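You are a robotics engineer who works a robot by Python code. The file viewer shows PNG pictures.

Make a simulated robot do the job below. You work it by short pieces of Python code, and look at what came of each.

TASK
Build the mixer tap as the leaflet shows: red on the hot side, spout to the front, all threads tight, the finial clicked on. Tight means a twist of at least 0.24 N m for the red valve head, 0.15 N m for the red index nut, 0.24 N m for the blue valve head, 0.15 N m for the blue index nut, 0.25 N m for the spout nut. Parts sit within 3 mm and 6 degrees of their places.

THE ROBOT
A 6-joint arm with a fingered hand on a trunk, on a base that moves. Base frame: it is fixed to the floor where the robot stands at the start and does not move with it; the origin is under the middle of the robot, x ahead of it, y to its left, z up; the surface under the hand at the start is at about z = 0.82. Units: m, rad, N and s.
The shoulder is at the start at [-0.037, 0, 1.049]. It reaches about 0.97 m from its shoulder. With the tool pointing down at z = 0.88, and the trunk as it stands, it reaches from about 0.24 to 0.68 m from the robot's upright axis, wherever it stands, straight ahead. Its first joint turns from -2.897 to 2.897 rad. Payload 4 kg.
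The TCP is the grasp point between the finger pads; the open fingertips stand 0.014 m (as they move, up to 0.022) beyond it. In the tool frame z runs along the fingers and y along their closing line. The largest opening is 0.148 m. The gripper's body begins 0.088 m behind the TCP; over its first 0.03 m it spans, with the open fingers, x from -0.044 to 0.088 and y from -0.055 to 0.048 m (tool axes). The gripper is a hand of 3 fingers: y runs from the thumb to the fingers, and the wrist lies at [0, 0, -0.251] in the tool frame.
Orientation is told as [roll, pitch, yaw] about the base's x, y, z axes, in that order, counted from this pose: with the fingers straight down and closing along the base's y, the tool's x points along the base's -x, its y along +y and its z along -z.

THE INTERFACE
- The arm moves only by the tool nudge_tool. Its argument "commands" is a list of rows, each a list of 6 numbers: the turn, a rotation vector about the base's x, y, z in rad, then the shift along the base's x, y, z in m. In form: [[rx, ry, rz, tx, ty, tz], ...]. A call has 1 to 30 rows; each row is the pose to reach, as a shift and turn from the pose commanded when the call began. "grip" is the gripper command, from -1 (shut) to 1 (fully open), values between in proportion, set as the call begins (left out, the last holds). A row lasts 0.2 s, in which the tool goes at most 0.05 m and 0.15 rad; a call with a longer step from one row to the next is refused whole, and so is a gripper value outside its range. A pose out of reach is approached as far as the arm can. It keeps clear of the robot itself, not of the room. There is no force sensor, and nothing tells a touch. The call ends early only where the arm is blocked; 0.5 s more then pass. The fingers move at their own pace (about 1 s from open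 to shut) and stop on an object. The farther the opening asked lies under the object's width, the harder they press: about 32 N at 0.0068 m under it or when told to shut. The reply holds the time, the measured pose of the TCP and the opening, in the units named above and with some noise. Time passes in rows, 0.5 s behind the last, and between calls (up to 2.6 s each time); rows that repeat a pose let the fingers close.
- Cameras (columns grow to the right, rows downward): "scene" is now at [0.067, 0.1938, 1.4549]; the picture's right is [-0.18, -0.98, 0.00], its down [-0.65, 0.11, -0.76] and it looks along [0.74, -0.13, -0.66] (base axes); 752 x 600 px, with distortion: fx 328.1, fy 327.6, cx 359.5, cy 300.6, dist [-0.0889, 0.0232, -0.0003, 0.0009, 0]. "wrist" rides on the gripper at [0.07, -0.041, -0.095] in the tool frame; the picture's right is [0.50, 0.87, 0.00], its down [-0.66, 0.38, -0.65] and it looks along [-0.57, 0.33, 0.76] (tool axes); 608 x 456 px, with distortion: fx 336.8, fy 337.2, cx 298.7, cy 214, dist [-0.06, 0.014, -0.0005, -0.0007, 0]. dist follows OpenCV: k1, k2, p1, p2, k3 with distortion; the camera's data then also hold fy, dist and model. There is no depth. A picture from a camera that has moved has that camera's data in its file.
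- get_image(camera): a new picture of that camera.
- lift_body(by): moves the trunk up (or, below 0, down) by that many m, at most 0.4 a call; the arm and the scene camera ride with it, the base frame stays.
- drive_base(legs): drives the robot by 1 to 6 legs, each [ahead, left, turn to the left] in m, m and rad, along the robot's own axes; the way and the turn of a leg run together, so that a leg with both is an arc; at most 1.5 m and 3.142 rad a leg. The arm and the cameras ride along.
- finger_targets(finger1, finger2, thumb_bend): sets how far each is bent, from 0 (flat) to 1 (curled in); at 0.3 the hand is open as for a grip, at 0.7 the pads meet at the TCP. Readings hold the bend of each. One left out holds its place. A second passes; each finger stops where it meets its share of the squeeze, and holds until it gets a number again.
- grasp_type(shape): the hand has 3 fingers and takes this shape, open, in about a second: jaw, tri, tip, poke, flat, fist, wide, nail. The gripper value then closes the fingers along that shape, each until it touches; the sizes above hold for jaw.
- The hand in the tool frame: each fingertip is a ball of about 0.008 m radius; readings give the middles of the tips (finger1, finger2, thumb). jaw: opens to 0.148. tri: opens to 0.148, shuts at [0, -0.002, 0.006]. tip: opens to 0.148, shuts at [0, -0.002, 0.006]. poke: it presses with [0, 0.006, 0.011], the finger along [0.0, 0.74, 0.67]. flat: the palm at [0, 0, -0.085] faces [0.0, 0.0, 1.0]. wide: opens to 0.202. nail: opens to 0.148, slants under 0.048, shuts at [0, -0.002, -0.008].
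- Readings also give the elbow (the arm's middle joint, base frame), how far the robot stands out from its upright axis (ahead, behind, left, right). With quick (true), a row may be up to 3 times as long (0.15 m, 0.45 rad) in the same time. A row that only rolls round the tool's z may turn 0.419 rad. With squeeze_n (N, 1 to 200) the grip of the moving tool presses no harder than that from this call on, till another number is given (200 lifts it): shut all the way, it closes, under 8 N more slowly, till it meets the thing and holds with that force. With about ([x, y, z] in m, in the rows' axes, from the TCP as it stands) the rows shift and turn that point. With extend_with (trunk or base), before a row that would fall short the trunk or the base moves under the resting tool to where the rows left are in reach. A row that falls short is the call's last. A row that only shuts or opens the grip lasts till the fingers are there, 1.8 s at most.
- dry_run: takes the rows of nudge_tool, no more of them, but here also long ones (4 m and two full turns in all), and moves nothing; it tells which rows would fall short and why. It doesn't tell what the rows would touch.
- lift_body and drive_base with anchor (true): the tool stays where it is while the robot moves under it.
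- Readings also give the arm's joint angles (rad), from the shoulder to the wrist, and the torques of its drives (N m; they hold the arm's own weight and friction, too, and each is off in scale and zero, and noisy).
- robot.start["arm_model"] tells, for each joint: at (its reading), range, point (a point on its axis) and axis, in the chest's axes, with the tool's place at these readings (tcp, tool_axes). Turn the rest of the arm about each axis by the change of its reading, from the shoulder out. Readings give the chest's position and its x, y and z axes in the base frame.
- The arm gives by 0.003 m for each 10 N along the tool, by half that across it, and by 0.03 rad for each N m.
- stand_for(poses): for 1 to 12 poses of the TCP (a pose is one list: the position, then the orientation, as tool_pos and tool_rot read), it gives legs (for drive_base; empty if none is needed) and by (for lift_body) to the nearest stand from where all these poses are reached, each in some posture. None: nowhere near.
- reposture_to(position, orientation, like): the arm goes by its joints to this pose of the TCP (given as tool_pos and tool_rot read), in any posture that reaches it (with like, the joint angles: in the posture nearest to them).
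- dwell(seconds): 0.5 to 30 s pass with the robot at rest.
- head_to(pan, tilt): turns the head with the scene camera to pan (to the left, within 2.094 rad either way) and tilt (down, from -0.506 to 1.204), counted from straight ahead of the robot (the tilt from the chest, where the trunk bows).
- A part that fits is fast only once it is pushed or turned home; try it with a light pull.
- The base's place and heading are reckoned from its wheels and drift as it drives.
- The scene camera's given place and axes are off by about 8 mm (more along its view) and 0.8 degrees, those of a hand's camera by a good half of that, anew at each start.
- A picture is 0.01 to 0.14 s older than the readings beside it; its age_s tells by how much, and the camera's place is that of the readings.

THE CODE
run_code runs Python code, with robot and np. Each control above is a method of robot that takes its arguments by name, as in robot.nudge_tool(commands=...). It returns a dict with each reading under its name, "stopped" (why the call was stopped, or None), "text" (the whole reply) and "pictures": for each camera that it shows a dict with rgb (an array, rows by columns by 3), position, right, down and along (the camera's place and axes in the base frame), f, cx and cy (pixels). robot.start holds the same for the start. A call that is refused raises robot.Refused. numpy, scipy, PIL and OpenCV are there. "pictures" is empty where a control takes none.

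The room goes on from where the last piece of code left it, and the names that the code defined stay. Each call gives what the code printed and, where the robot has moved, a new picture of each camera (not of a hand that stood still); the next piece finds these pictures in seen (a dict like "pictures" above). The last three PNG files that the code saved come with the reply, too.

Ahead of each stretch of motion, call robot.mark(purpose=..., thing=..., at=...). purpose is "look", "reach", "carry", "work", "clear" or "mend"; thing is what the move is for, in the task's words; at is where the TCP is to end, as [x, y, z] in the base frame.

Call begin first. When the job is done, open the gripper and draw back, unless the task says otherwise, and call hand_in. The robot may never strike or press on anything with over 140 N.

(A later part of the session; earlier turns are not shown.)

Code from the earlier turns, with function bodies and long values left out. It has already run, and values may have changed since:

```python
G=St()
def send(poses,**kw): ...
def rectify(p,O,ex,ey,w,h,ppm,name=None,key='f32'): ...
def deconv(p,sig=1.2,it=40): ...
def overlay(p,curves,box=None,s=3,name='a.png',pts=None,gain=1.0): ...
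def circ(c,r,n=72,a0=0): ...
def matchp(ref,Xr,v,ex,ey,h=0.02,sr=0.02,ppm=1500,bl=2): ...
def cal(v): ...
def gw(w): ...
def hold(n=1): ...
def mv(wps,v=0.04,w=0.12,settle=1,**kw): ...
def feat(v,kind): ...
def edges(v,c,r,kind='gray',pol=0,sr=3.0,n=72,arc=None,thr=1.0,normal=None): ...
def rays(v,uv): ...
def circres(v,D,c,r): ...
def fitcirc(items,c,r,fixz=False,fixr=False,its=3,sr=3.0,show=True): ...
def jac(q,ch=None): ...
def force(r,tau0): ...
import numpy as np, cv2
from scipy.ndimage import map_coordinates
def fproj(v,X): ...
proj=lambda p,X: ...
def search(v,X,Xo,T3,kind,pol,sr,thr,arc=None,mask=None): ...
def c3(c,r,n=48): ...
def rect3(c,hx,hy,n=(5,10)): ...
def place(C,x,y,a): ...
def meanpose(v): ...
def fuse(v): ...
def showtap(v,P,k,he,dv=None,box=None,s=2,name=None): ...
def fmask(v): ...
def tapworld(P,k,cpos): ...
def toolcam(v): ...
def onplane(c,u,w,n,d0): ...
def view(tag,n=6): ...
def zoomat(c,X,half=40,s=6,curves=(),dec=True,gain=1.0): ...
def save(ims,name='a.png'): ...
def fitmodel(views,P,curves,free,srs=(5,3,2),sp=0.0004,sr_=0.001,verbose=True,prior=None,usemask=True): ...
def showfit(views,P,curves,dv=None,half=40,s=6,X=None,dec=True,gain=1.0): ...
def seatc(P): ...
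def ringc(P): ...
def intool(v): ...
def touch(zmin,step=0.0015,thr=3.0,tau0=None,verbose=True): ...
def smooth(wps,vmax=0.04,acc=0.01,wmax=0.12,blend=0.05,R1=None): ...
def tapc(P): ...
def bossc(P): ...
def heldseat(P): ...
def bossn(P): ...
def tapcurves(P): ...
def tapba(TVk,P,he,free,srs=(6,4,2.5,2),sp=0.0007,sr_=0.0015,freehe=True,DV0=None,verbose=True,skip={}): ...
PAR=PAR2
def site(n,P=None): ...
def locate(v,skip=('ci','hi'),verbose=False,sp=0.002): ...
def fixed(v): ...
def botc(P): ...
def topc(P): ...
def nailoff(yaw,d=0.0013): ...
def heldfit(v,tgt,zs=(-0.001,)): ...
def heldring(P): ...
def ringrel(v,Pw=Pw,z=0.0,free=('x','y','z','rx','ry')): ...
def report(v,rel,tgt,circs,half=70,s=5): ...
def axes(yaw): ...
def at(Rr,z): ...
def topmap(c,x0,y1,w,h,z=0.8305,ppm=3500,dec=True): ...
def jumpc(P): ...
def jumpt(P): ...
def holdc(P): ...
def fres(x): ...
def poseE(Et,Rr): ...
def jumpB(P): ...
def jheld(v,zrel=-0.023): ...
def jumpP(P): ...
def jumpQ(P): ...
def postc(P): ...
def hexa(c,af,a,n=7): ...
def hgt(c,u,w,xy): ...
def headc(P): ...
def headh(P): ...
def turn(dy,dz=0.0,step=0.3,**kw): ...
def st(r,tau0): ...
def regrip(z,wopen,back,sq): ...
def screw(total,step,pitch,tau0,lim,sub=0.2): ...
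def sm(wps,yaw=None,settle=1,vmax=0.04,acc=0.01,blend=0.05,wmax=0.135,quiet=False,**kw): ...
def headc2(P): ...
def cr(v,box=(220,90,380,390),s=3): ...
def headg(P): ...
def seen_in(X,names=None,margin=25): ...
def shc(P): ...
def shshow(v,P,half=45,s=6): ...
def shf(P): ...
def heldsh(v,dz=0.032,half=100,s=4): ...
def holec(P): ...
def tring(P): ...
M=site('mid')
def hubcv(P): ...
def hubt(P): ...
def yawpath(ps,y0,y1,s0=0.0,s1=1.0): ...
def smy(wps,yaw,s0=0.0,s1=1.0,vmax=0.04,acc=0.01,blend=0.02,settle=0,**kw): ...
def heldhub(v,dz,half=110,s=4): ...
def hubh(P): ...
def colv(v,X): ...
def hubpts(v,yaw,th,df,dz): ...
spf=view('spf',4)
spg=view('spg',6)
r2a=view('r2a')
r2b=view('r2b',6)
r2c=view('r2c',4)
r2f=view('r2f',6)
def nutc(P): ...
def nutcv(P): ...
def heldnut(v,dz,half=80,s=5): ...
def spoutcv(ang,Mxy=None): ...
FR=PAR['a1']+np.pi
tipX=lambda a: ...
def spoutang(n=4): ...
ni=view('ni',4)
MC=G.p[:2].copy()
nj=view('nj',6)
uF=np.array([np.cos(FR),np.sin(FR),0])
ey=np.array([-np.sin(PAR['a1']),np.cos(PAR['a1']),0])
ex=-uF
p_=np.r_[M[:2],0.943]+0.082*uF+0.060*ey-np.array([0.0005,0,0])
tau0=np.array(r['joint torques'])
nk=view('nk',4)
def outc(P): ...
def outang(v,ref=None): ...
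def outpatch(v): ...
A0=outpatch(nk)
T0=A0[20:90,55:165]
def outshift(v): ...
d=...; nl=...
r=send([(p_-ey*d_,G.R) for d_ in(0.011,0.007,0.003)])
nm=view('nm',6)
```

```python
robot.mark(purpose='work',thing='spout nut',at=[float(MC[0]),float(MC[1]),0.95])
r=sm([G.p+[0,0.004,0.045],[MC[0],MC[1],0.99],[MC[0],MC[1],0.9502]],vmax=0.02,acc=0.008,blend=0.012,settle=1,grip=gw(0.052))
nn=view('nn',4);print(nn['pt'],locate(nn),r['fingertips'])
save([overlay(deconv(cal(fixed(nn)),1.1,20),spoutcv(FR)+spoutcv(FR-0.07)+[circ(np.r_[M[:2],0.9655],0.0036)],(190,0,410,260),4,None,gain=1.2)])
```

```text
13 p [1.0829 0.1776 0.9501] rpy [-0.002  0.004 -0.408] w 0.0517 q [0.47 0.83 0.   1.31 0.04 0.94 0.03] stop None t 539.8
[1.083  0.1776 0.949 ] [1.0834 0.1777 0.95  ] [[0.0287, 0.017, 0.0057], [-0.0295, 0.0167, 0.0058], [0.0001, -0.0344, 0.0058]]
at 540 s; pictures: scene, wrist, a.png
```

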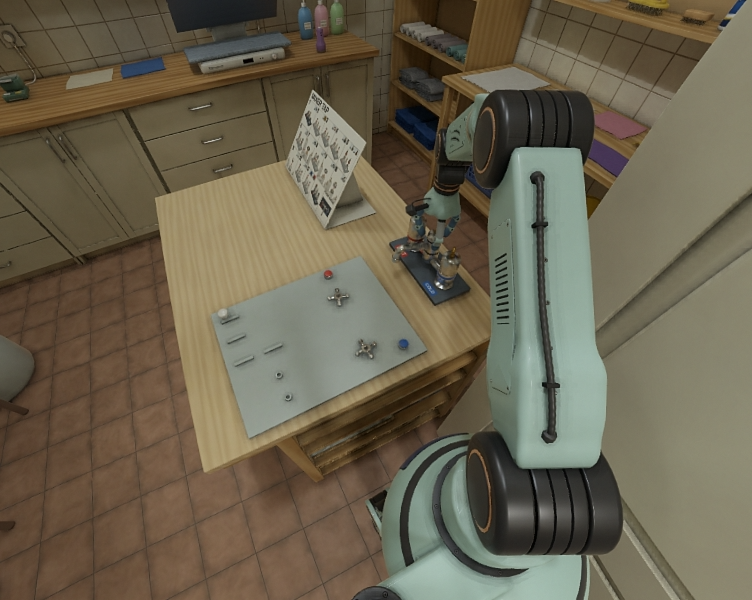

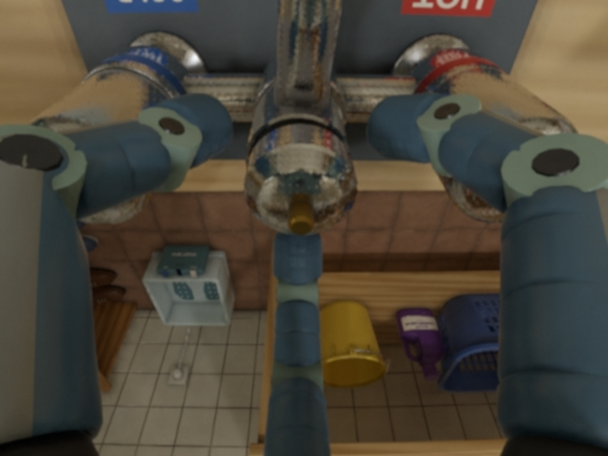

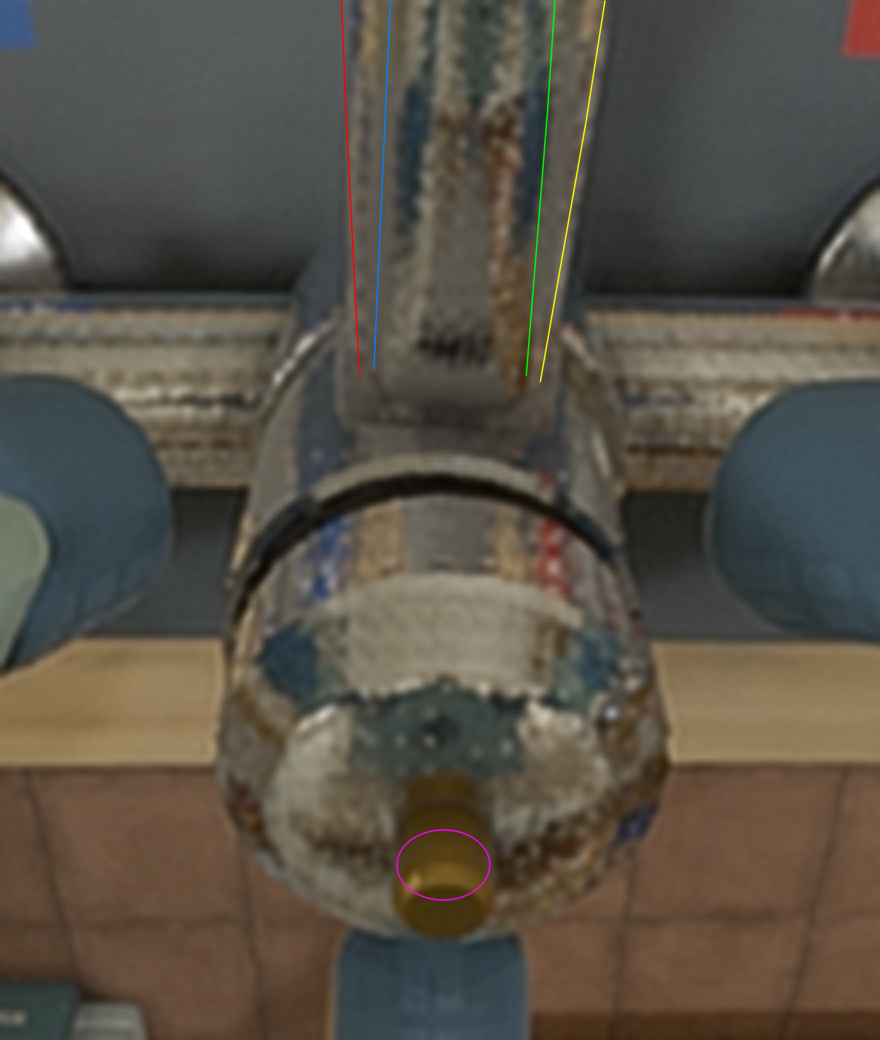

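```python
r=send([(G.p+[0.0008,0.0008,0.001],G.R)]);tau0=np.array(r['joint torques']);print(tau0[6]);tau0[6]=-0.04
r=send(hold(2),grip=-1,squeeze_n=38);st(r,tau0)
no0=view('no0',4)
for k in range(6):
    r=turn(-0.11,0,step=0.11);st(r,tau0)
    if r['joint torques'][6]-tau0[6]>0.55: break
no=view('no',4);print(no['pt'],locate(no),r['fingertips'])
save([overlay(deconv(cal(fixed(no)),1.1,20),spoutcv(FR)+spoutcv(FR-0.07),(170,0,410,260),4,None,gain=1.2)])
```

```text
-0.09
yaw -0.41 err 0.002 zc 0.9512 p [1.0831 0.1768 0.9511] F [2.  0.5 1.3] t7 -0.01 w 0.0309 q7 0.03
yaw -0.52 err 0.008 zc 0.9512 p [1.0835 0.1769 0.9511] F [0.1 1.7 2.1] t7 0.16 w 0.0309 q7 0.13
yaw -0.63 err 0.007 zc 0.9512 p [1.0834 0.177  0.9508] F [1.1 3.4 2.7] t7 0.30 w 0.0312 q7 0.25
yaw -0.74 err 0.016 zc 0.9512 p [1.0831 0.1773 0.9508] F [1.1 3.2 2.7] t7 0.34 w 0.0312 q7 0.35
yaw -0.85 err 0.018 zc 0.9512 p [1.0837 0.1785 0.9487] F [2.8 0.9 3.4] t7 0.57 w 0.0312 q7 0.46
[1.0833 0.1787 0.9493] [1.0836 0.1793 0.9504] [[0.0206, 0.0082, 0.0049], [-0.0179, 0.0128, 0.0053], [0.0011, -0.0221, 0.0044]]
at 544 s; pictures: scene, wrist, a.png
```

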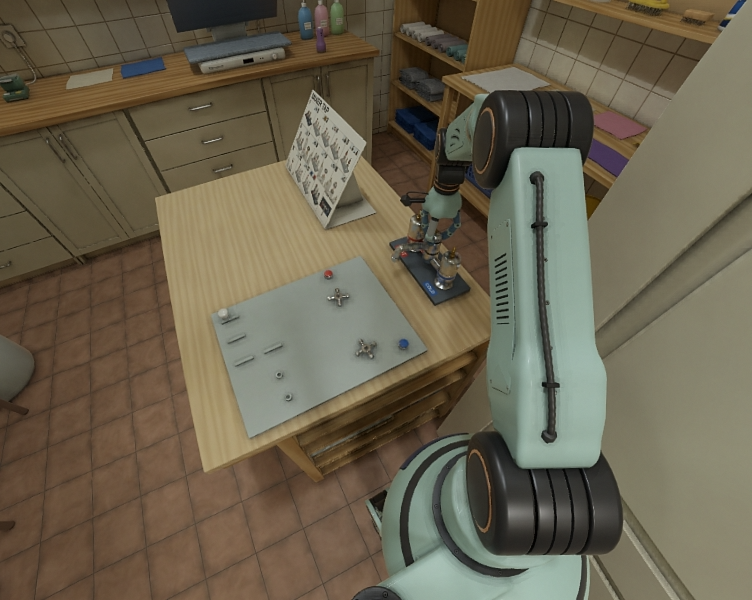

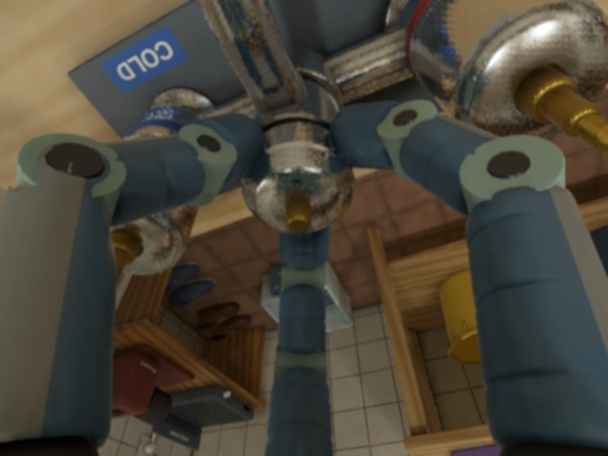

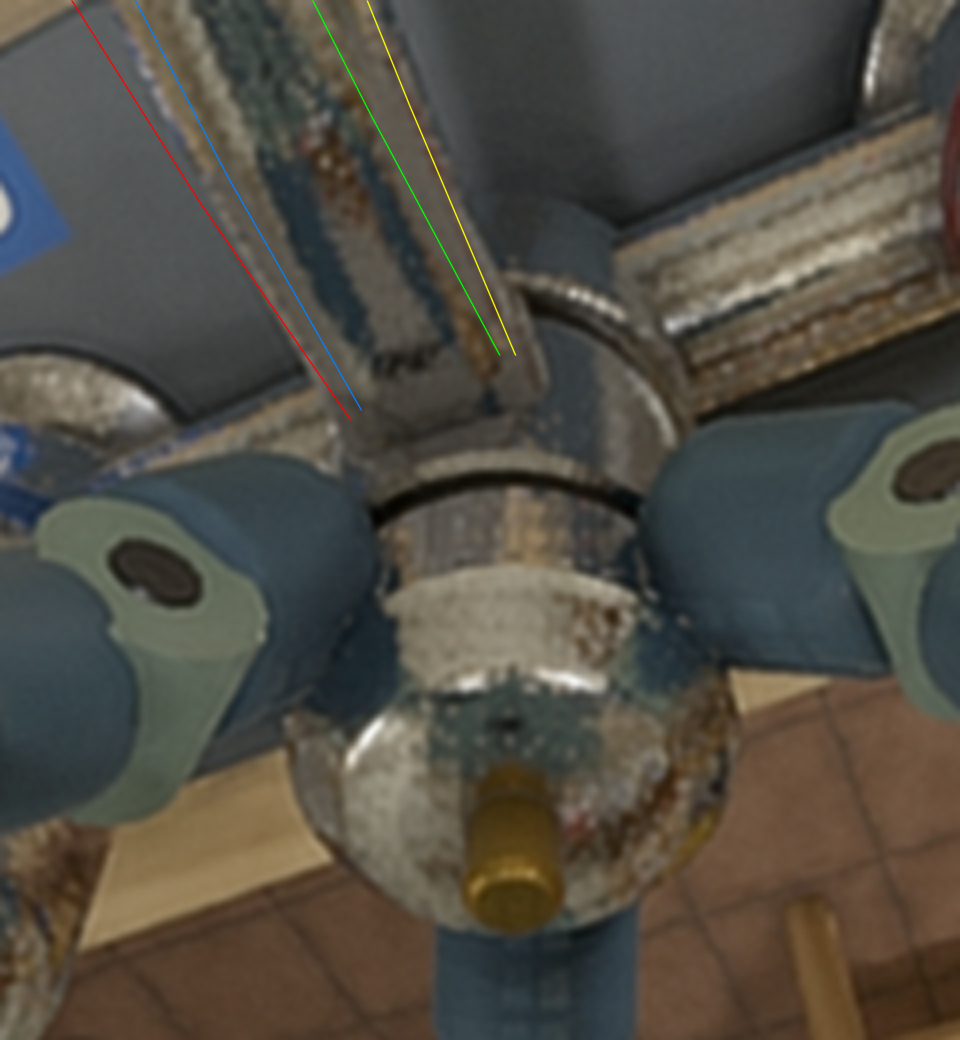

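```python
MC=G.p[:2].copy()
robot.mark(purpose='clear',thing='spout nut',at=[float(MC[0]),float(MC[1]),0.995])
r=turn(0.1,0,grip=gw(0.05));r=send(hold(1));print(r['width'])
r=smy([[MC[0],MC[1],0.998],[MC[0]-0.055,MC[1]-0.005,1.0]],-0.41,s0=0.2,vmax=0.02,acc=0.008,blend=0.012,settle=0)
np_=view('np',6);print(np_['pt'],locate(np_));w=fixed(np_)
save([overlay(deconv(cal(w),1.1,20),spoutcv(FR)+spoutcv(FR-0.07),(150,0,450,260),4,None,gain=1.2)])
FI=np.array([0.50,0.183,0.8305]);L=seen_in(FI+[0,0,0.02]);print([(a,b) for a,b,c_ in L][:16])
save([zoomat(cal(v),FI+[0,0,0.015],60,4,[],gain=1.2)[0] for v in(r2b,r2a,r2c)],'b.png')
```

```text
0.0519
8 0.02 p [1.0282 0.1729 1.0009] rpy [ 0.004 -0.003 -0.409] w 0.0518 q [0.39 0.7  0.   1.39 0.03 0.98 0.12] stop None t 547.7
[1.028  0.1737 1.0005] [1.0289 0.1741 1.0016]
[(0.148, 'r2b'), (0.167, 'r2c'), (0.172, 'r2a'), (0.228, 'h2c'), (0.238, 'spa'), (0.24, 'h2b'), (0.241, 'h2d'), (0.241, 'vb'), (0.264, 'h2a'), (0.3, 'j2h'), (0.303, 'j2a'), (0.312, 'j2i'), (0.384, 'W2'), (0.408, 'W0'), (0.463, 'v0'), (0.463, 'c0')]
at 548 s; pictures: scene, wrist, a.png, b.png
```

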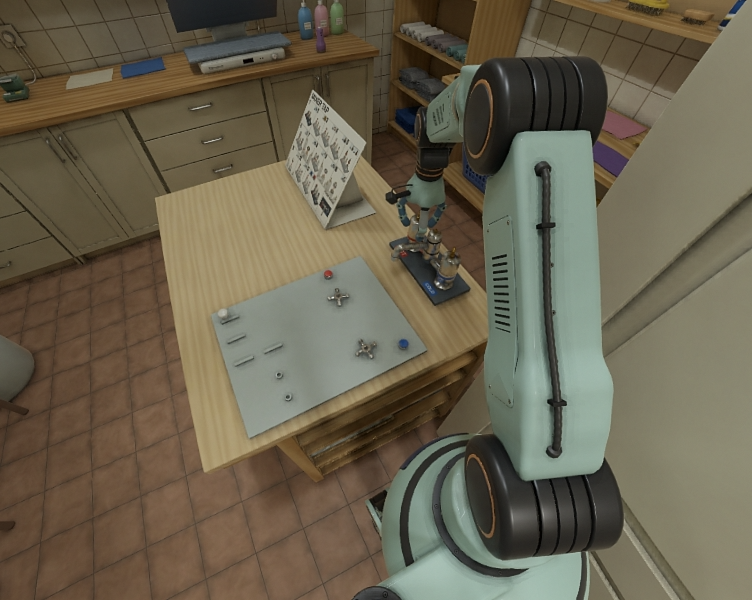

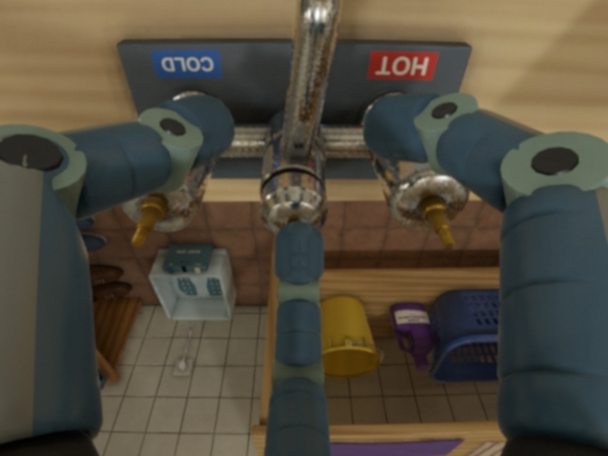

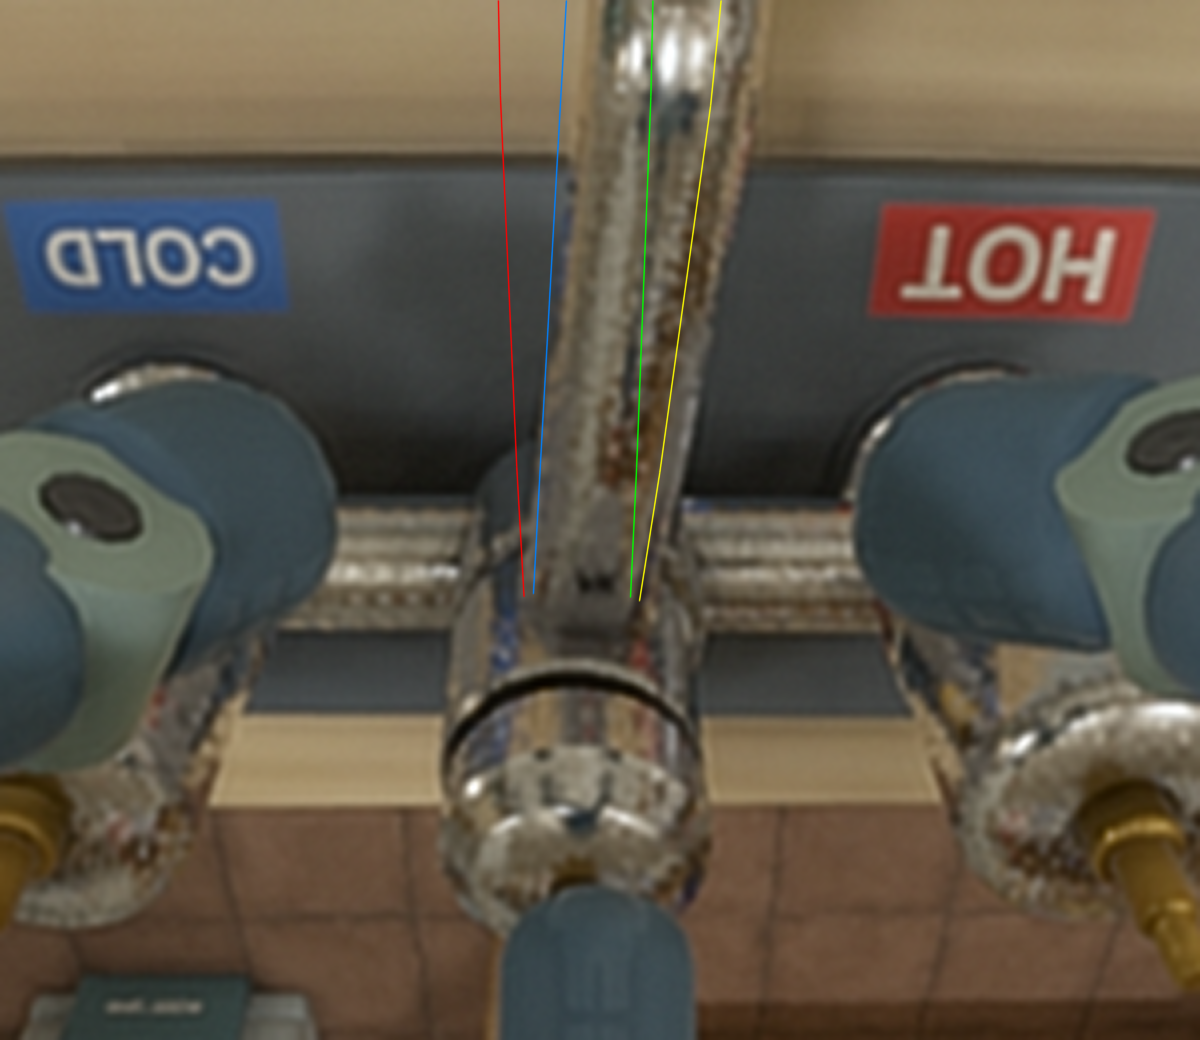

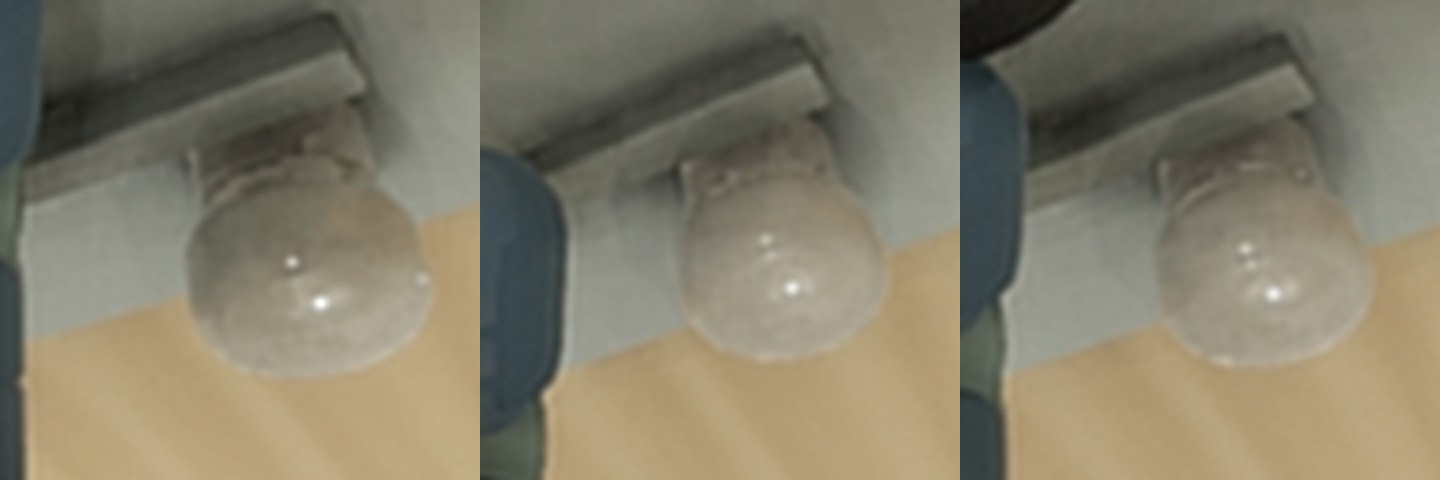

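```python
def stack(v,zs,half=75,s=6,zc=0.925):
    c=cal(fixed(v));return zoomat(c,np.r_[M[:2],zc],half,s,[circ(np.r_[M[:2],z],r_) for z,r_ in zs],gain=1.3)[0]
zs=[(0.896,0.0188),(0.899,0.0188),(0.934,0.0188),(0.937,0.0188),(0.949,0.019),(0.9658,0.0036)]
save([stack(nm,[],100,4,0.93),stack(nm,zs,100,4,0.93)],'a.png')
save([stack(nn,[],80,5,0.935),stack(nn,zs,80,5,0.935)],'b.png')
```

```text
at 548 s; pictures: a.png, b.png
```

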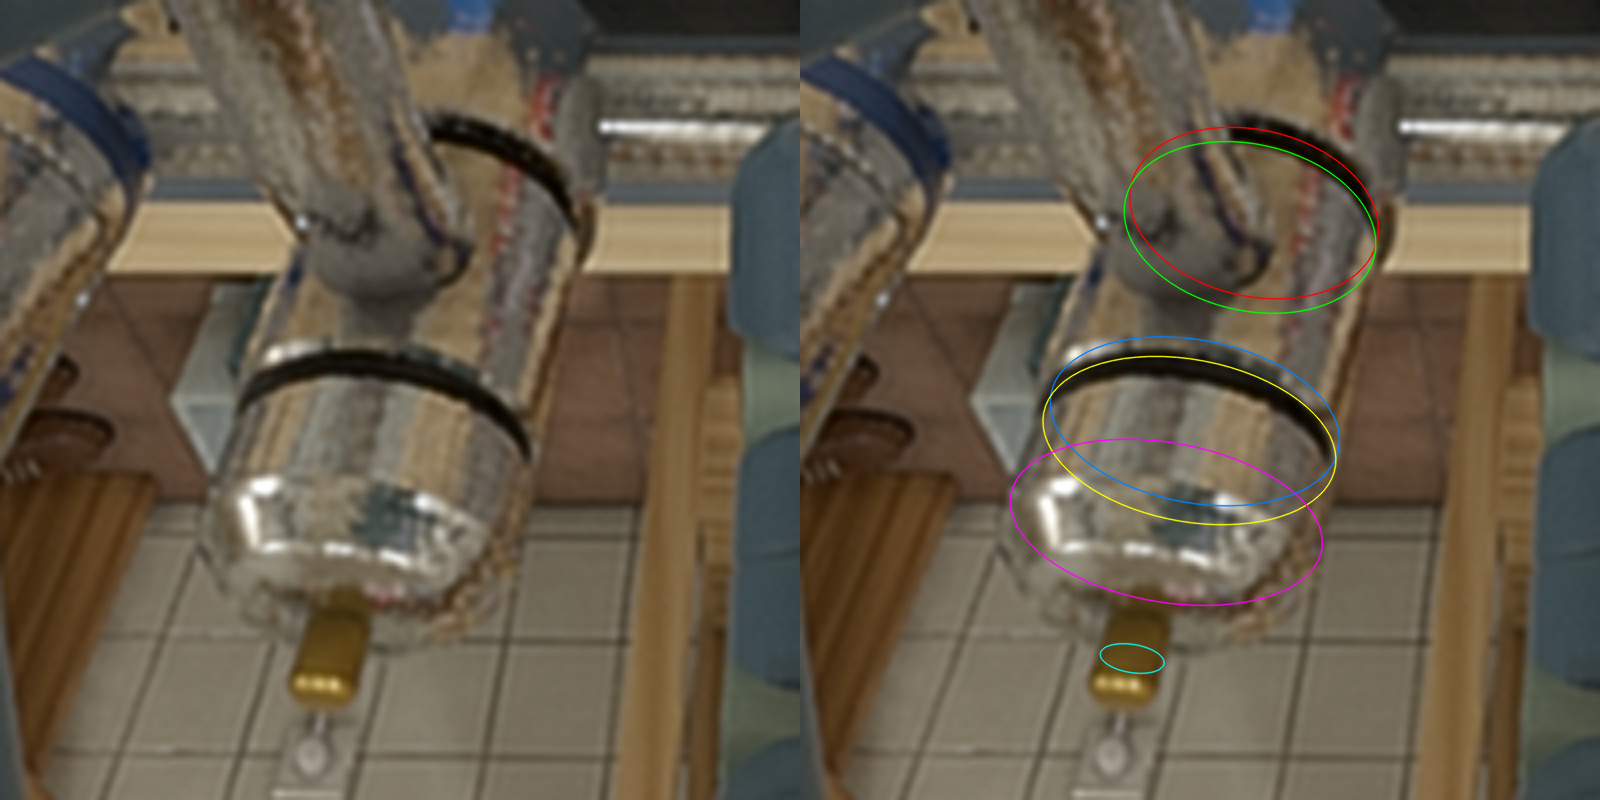

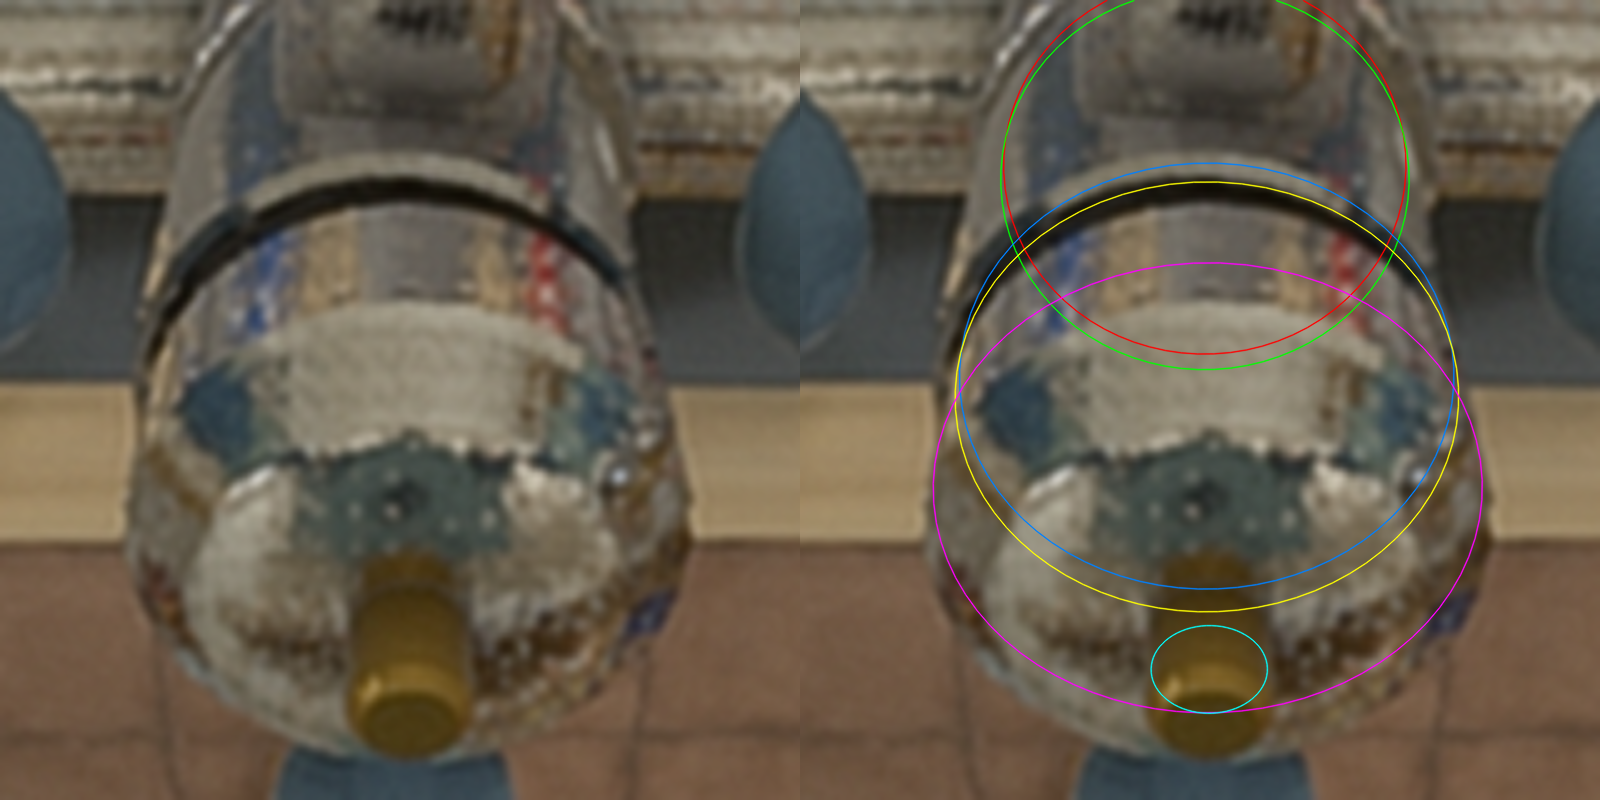

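```python
def armang(v,a0=-3.0,show=False,Rs=np.arange(0.03,0.096,0.002),relocate=True):
    if relocate or 'P' not in v: locate(v)
    c=cal(fixed(v));a=a0
    Fg=np.asarray(v['f32'],np.float32).mean(2);Fg=cv2.GaussianBlur(Fg,(0,0),0.5);mk=fmask(v)
    for it in range(3):
        u=np.array([np.cos(FR+np.radians(a)),np.sin(FR+np.radians(a)),0]);lat=np.array([-u[1],u[0],0]);obs=[];pts=[]
        for R_ in Rs:
            X=np.r_[M[:2],0.9+np.interp(R_,[0.02,0.045,0.092,0.1],[0.017,0.026,0.036,0.035])]+u*R_
            n=np.cross(u+[0,0,0.25],X-c['position']);n/=np.linalg.norm(n);n*=np.sign(n@lat)
            t=np.arange(-0.0035,0.00351,0.0001);e=[]
            for sg in(1,-1):
                Q=proj(c,X+np.outer(sg*(0.0097+t),n))
                if Q.min()<2 or Q[:,0].max()>605 or Q[:,1].max()>453 or mk[Q[:,1].astype(int),Q[:,0].astype(int)].min()==0: break
                s=map_coordinates(Fg,[Q[:,1],Q[:,0]],order=1)
                if s[-8:].mean()>95: break
                g=s[:-8]-s[8:];bg=s[-8:].mean();idx=np.where(s>bg+14)[0]
                if len(idx)==0 or idx.max()>len(t)-8: break
                e.append(t[idx.max()]);pts.append(X+sg*(0.0097+e[-1])*n)
            if len(e)==2: obs.append((R_,(e[0]-e[1])/2/(n@lat),(e[0]+e[1])/2))
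        if len(obs)<3: return None
        obs=np.array(obs);da=np.degrees(np.median(obs[:,1]/obs[:,0]));a+=da
    if show: return a,overlay(c,[np.array([p]) for p in pts]+spoutcv(FR+np.radians(a)),(120,0,480,170),2,None,gain=1.2)
    return round(a,2),len(obs),round(obs[:,0].max(),3),round(np.median(obs[:,2])*1000,2)
for nm_,v in[('spf',spf),('spg',spg),('r2f',r2f),('ni',ni),('nj',nj),('nn',nn),('no0',no0),('no',no),('np',np_)]: print(nm_,armang(v,a0=0 if nm_ in('spf','spg','r2f') else -4))
```

```text
spf None
spg (np.float64(-1.46), 5, np.float64(0.044), np.float64(-2.55))
r2f (np.float64(-1.06), 7, np.float64(0.042), np.float64(-2.4))
ni (np.float64(-4.19), 4, np.float64(0.036), np.float64(-0.03))
nj (np.float64(-3.78), 22, np.float64(0.084), np.float64(-0.25))
nn (np.float64(-2.66), 5, np.float64(0.05), np.float64(0.1))
no0 (np.float64(-3.12), 5, np.float64(0.05), np.float64(-0.7))
no (np.float64(-3.39), 5, np.float64(0.04), np.float64(0.1))
np (np.float64(-6.01), 21, np.float64(0.084), np.float64(-0.3))
at 548 s; pictures: none, as the robot has not moved
```

```python
robot.mark(purpose='mend',thing='spout nut',at=[float(MC[0]),float(MC[1]),0.952])
r=smy([[MC[0],MC[1],0.995],[MC[0],MC[1],0.9525]],-0.9,s0=0.0,s1=0.7,vmax=0.018,acc=0.008,blend=0.012,settle=1)
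tau0=np.array(r['joint torques']);print(tau0[6]);tau0[6]=-0.04
v=view('q',3);print('before',armang(v,-6),v['pt'])
r=send(hold(2),grip=-1,squeeze_n=38);st(r,tau0)
for k in range(9):
    r=turn(0.14,0,step=0.14);st(r,tau0);v=view('q',3);a_=armang(v,-3);print('     spout',a_)
    if a_ and a_[0]>3: break
    if k>3 and r['joint torques'][6]-tau0[6]>-0.12: break
nq=v
save([overlay(deconv(cal(fixed(v)),1.1,20),spoutcv(FR)+spoutcv(FR-0.07),(170,0,450,260),4,None,gain=1.2)])
```

```text
8 0.018 p [1.0839 0.1777 0.9523] rpy [ 0.001  0.003 -0.901] w 0.0518 q [0.47 0.83 0.   1.31 0.04 0.94 0.52] stop None t 549.9
-0.02
before (np.float64(-6.54), 6, np.float64(0.048), np.float64(0.52)) [1.0844 0.1779 0.9517]
yaw -0.90 err -0.001 zc 0.9525 p [1.0847 0.1772 0.9525] F [-0.7 -1.8  2.4] t7 -0.04 w 0.0341 q7 0.52
yaw -0.76 err -0.006 zc 0.9525 p [1.0829 0.1783 0.9512] F [ 1.2 -4.   3.2] t7 -0.25 w 0.0339 q7 0.39
     spout (np.float64(-5.63), 5, np.float64(0.04), np.float64(-0.05))
yaw -0.62 err -0.011 zc 0.9525 p [1.0827 0.1783 0.9512] F [ 1.6 -3.2  2.6] t7 -0.30 w 0.0339 q7 0.26
     spout (np.float64(-5.39), 4, np.float64(0.036), np.float64(0.1))
yaw -0.48 err -0.007 zc 0.9525 p [1.0845 0.1781 0.9497] F [ 1.4 -0.5  3.2] t7 -0.20 w 0.0339 q7 0.11
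     spout (np.float64(-5.44), 5, np.float64(0.05), np.float64(-0.05))
yaw -0.34 err -0.002 zc 0.9525 p [1.0854 0.1783 0.9512] F [-0.9  0.8  3.2] t7 -0.06 w 0.0339 q7 -0.04
     spout (np.float64(-5.56), 4, np.float64(0.046), np.float64(-0.3))
yaw -0.20 err 0.002 zc 0.9525 p [1.0852 0.1783 0.9512] F [-2.9 -0.8  2.2] t7 -0.06 w 0.0339 q7 -0.17
     spout None
at 555 s; pictures: scene, wrist, a.png
```

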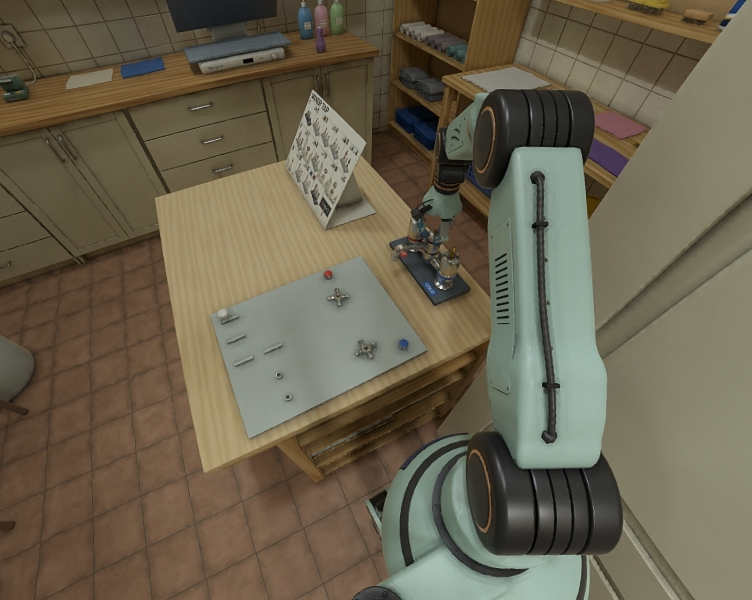

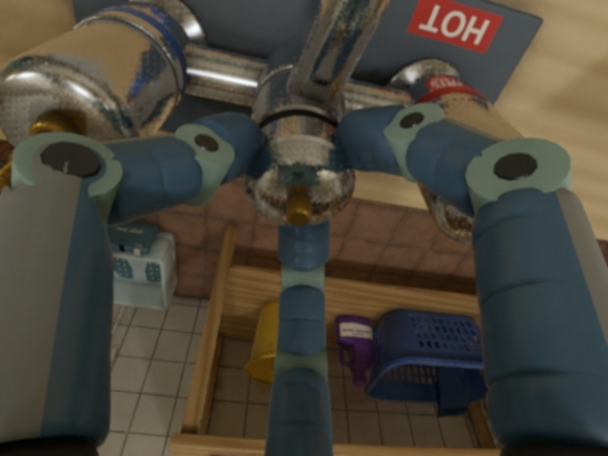

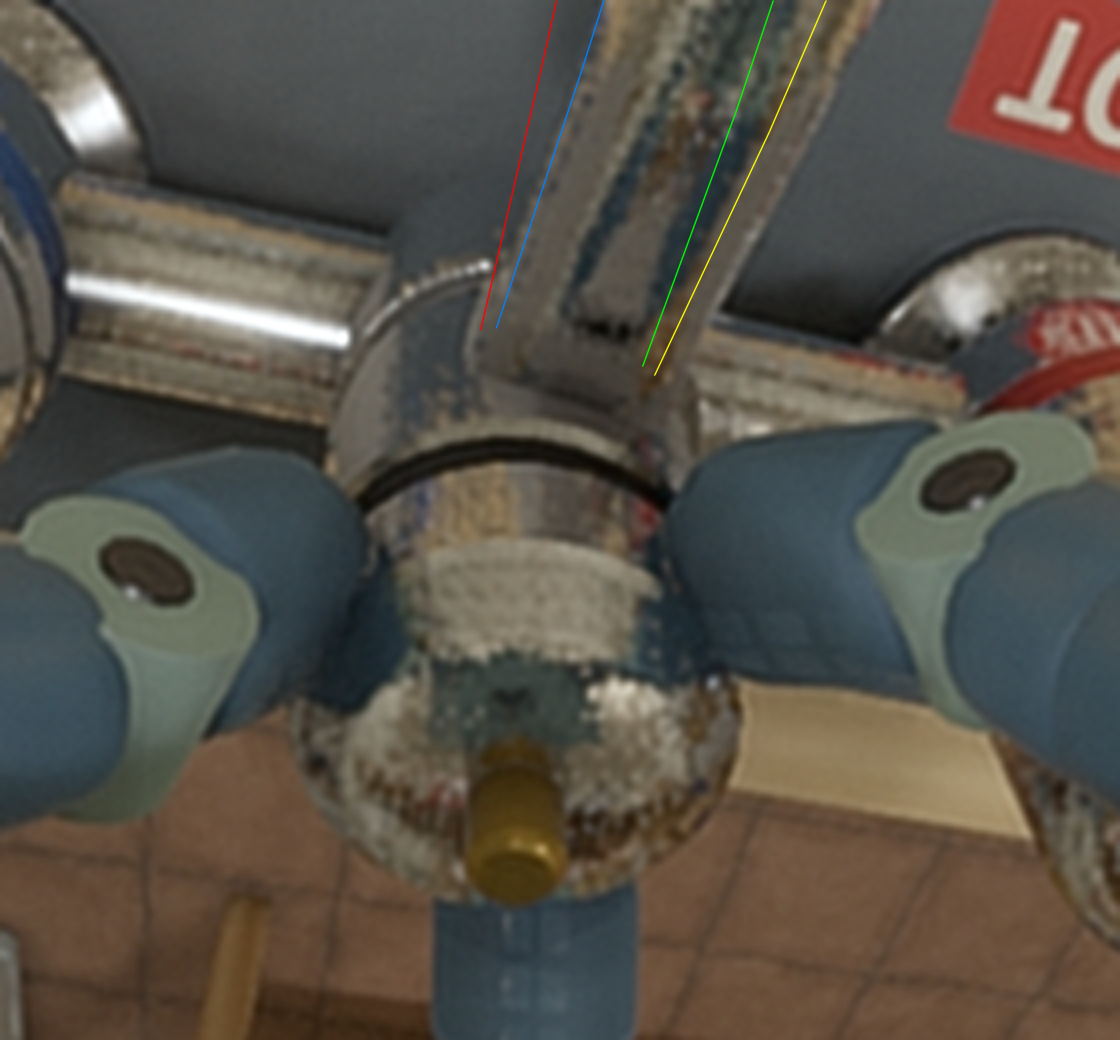

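```python
robot.mark(purpose='mend',thing='spout',at=[float(MC[0]),float(MC[1]),0.935])
r=send(hold(2),grip=gw(0.046));print(r['width'],r['fingertips'])
r=sm([[MC[0],MC[1],0.935]],vmax=0.006,acc=0.004,settle=0);tau0=np.array(r['joint torques']);tau0[6]=-0.04
def showarm(v,name='a.png'):
    locate(v);save([overlay(deconv(cal(fixed(v)),1.1,20),spoutcv(FR)+spoutcv(FR-0.07),(200,0,520,240),4,None,gain=1.2)],name)
for dy in(0.14,0.06,0.05):
    r=turn(dy,0,step=0.14);st(r,tau0);v=view('q',3);a_=armang(v,-4);print('     spout',a_,spoutang(3))
    if r['joint torques'][6]-tau0[6]<-0.25: break
nr=v;showarm(v)
```

```text
0.0459 [[0.0263, 0.0157, 0.0055], [-0.0272, 0.0151, 0.0069], [0.0004, -0.0312, 0.0062]]
5 p [1.0844 0.1779 0.9364] rpy [ 0.    -0.004 -0.197] w 0.0459 q [ 0.47  0.86  0.    1.31  0.04  0.92 -0.17] stop None t 557.8
yaw -0.06 err 0.002 zc 0.9350 p [1.0844 0.1779 0.9363] F [-0.   0.4 -0. ] t7 0.03 w 0.0459 q7 -0.31
     spout (np.float64(-5.92), 5, np.float64(0.05), np.float64(-0.25)) (-3.327984856929913, 0.8811951875686646)
yaw 0.00 err 0.004 zc 0.9350 p [1.0843 0.179  0.9351] F [ 0.3  0.2 -0.5] t7 -0.03 w 0.0459 q7 -0.38
     spout (np.float64(-5.89), 4, np.float64(0.05), np.float64(-0.25)) (-3.628906438058131, 0.8786346316337585)
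yaw 0.05 err -0.002 zc 0.9350 p [1.0824 0.1771 0.9357] F [-0.   0.2 -0. ] t7 -0.02 w 0.0459 q7 -0.42
     spout None (-3.1564855344803506, 0.8834940791130066)
at 559 s; pictures: scene, wrist, a.png
```

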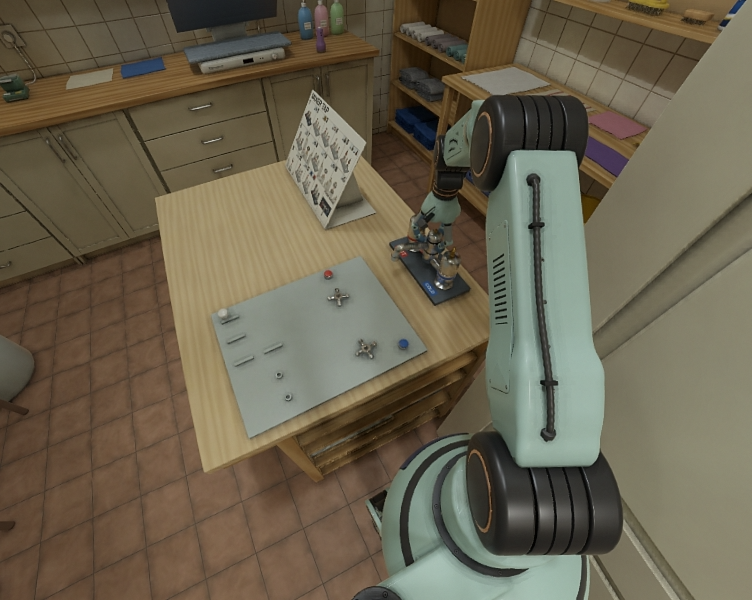

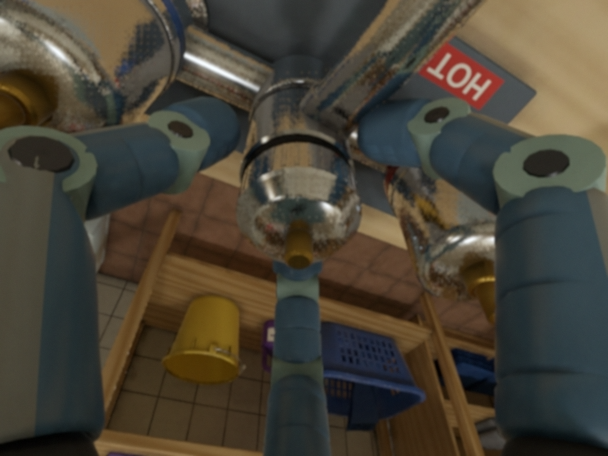

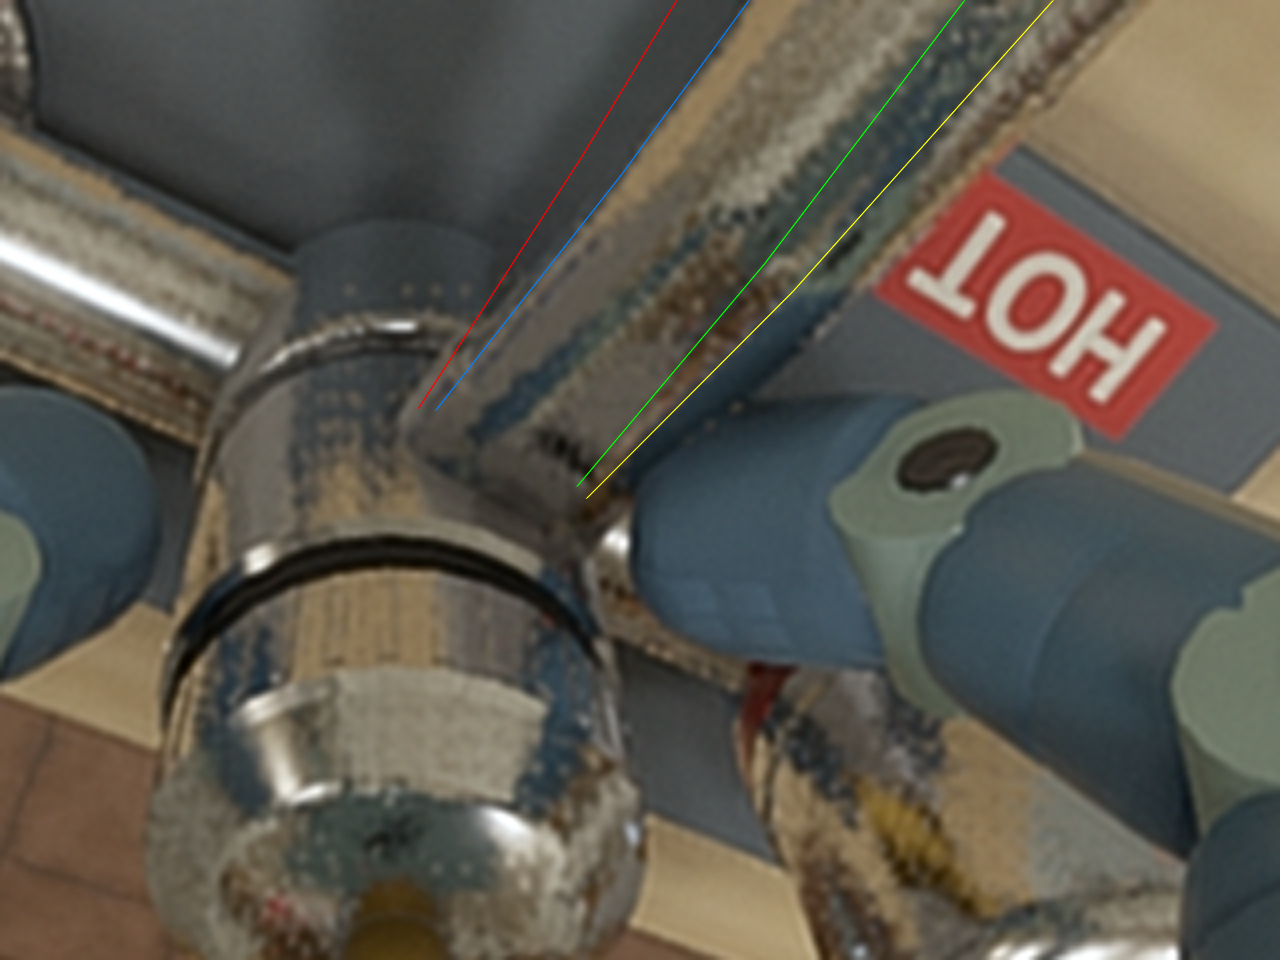

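```python
def armedge(v,a0=-3.0,Rs=np.arange(0.036,0.08,0.002),sg=1):
    locate(v);c=cal(fixed(v));a=a0
    Fg=cv2.GaussianBlur(np.asarray(v['f32'],np.float32).mean(2),(0,0),0.5);mk=fmask(v)
    for it in range(4):
        u=np.array([np.cos(FR+np.radians(a)),np.sin(FR+np.radians(a)),0]);lat=np.array([-u[1],u[0],0]);obs=[]
        for R_ in Rs:
            X=np.r_[M[:2],0.9+np.interp(R_,[0.02,0.045,0.092,0.1],[0.017,0.026,0.036,0.035])]+u*R_
            n=np.cross(u+[0,0,0.25],X-c['position']);n/=np.linalg.norm(n);n*=np.sign(n@lat);t=np.arange(-0.005,0.00501,0.0001)
            Q=proj(c,X+np.outer(sg*(0.0097+t),n))
            if Q.min()<2 or Q[:,0].max()>605 or Q[:,1].max()>453: continue
            s=map_coordinates(Fg,[Q[:,1],Q[:,0]],order=1);bg=s[-8:].mean()
            if bg>95: continue
            idx=np.where(s>bg+14)[0]
            if len(idx)==0 or idx.max()>len(t)-8: continue
            obs.append((R_,sg*t[idx.max()]/(n@lat)))
        if len(obs)<3: return None
        obs=np.array(obs);a+=np.degrees(np.median(obs[:,1]/obs[:,0]))
    return round(float(a),2),len(obs)
print('refs',armedge(nr,-6),armedge(nq,-6),armedge(np_,-6),armedge(nj,-4),armedge(nn,-3))
base_=armedge(nr,-6)[0]+5.8;a_=-5.8
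for k in range(6):
    r=turn(0.05,0,step=0.14);st(r,tau0);v=view('q',3);e=armedge(v,a_+base_+1);a_=e[0]-base_;print('     spout %.1f'%a_,e,spoutang(3))
    if r['joint torques'][6]-tau0[6]<-0.25 or a_>-0.3: break
ns=v;showarm(v)
```

```text
refs (-6.7, 9) None (-6.13, 22) (-3.82, 22) None
yaw 0.10 err -0.001 zc 0.9350 p [1.0825 0.1774 0.9358] F [ 0.  -0.5 -0.3] t7 0.00 w 0.0459 q7 -0.47
     spout -5.9 (-6.77, 9) (-4.10132734163591, 0.869265079498291)
yaw 0.15 err -0.002 zc 0.9350 p [1.0835 0.1781 0.937 ] F [-0.3 -1.3 -0.7] t7 -0.04 w 0.0455 q7 -0.52
     spout -5.4 (-6.26, 9) (-3.1564855344803506, 0.8618163466453552)
yaw 0.20 err 0.000 zc 0.9350 p [1.084  0.1782 0.9371] F [-0.2 -2.6 -0.7] t7 -0.07 w 0.0456 q7 -0.57
     spout -5.4 (-6.3, 10) (-2.684064630902571, 0.8565980195999146)
yaw 0.25 err -0.005 zc 0.9350 p [1.0849 0.1791 0.9361] F [-0.5 -4.8 -0.9] t7 -0.18 w 0.0465 q7 -0.62
     spout -6.1 (-6.97, 11) (-2.684064630902571, 0.8526569604873657)
yaw 0.30 err -0.006 zc 0.9350 p [1.0844 0.1808 0.9365] F [-0.9 -7.2  0.1] t7 -0.29 w 0.0457 q7 -0.67
     spout -3.1 (-4.03, 11) (-2.5546423722239155, 0.8648195266723633)
at 562 s; pictures: scene, wrist, a.png
```

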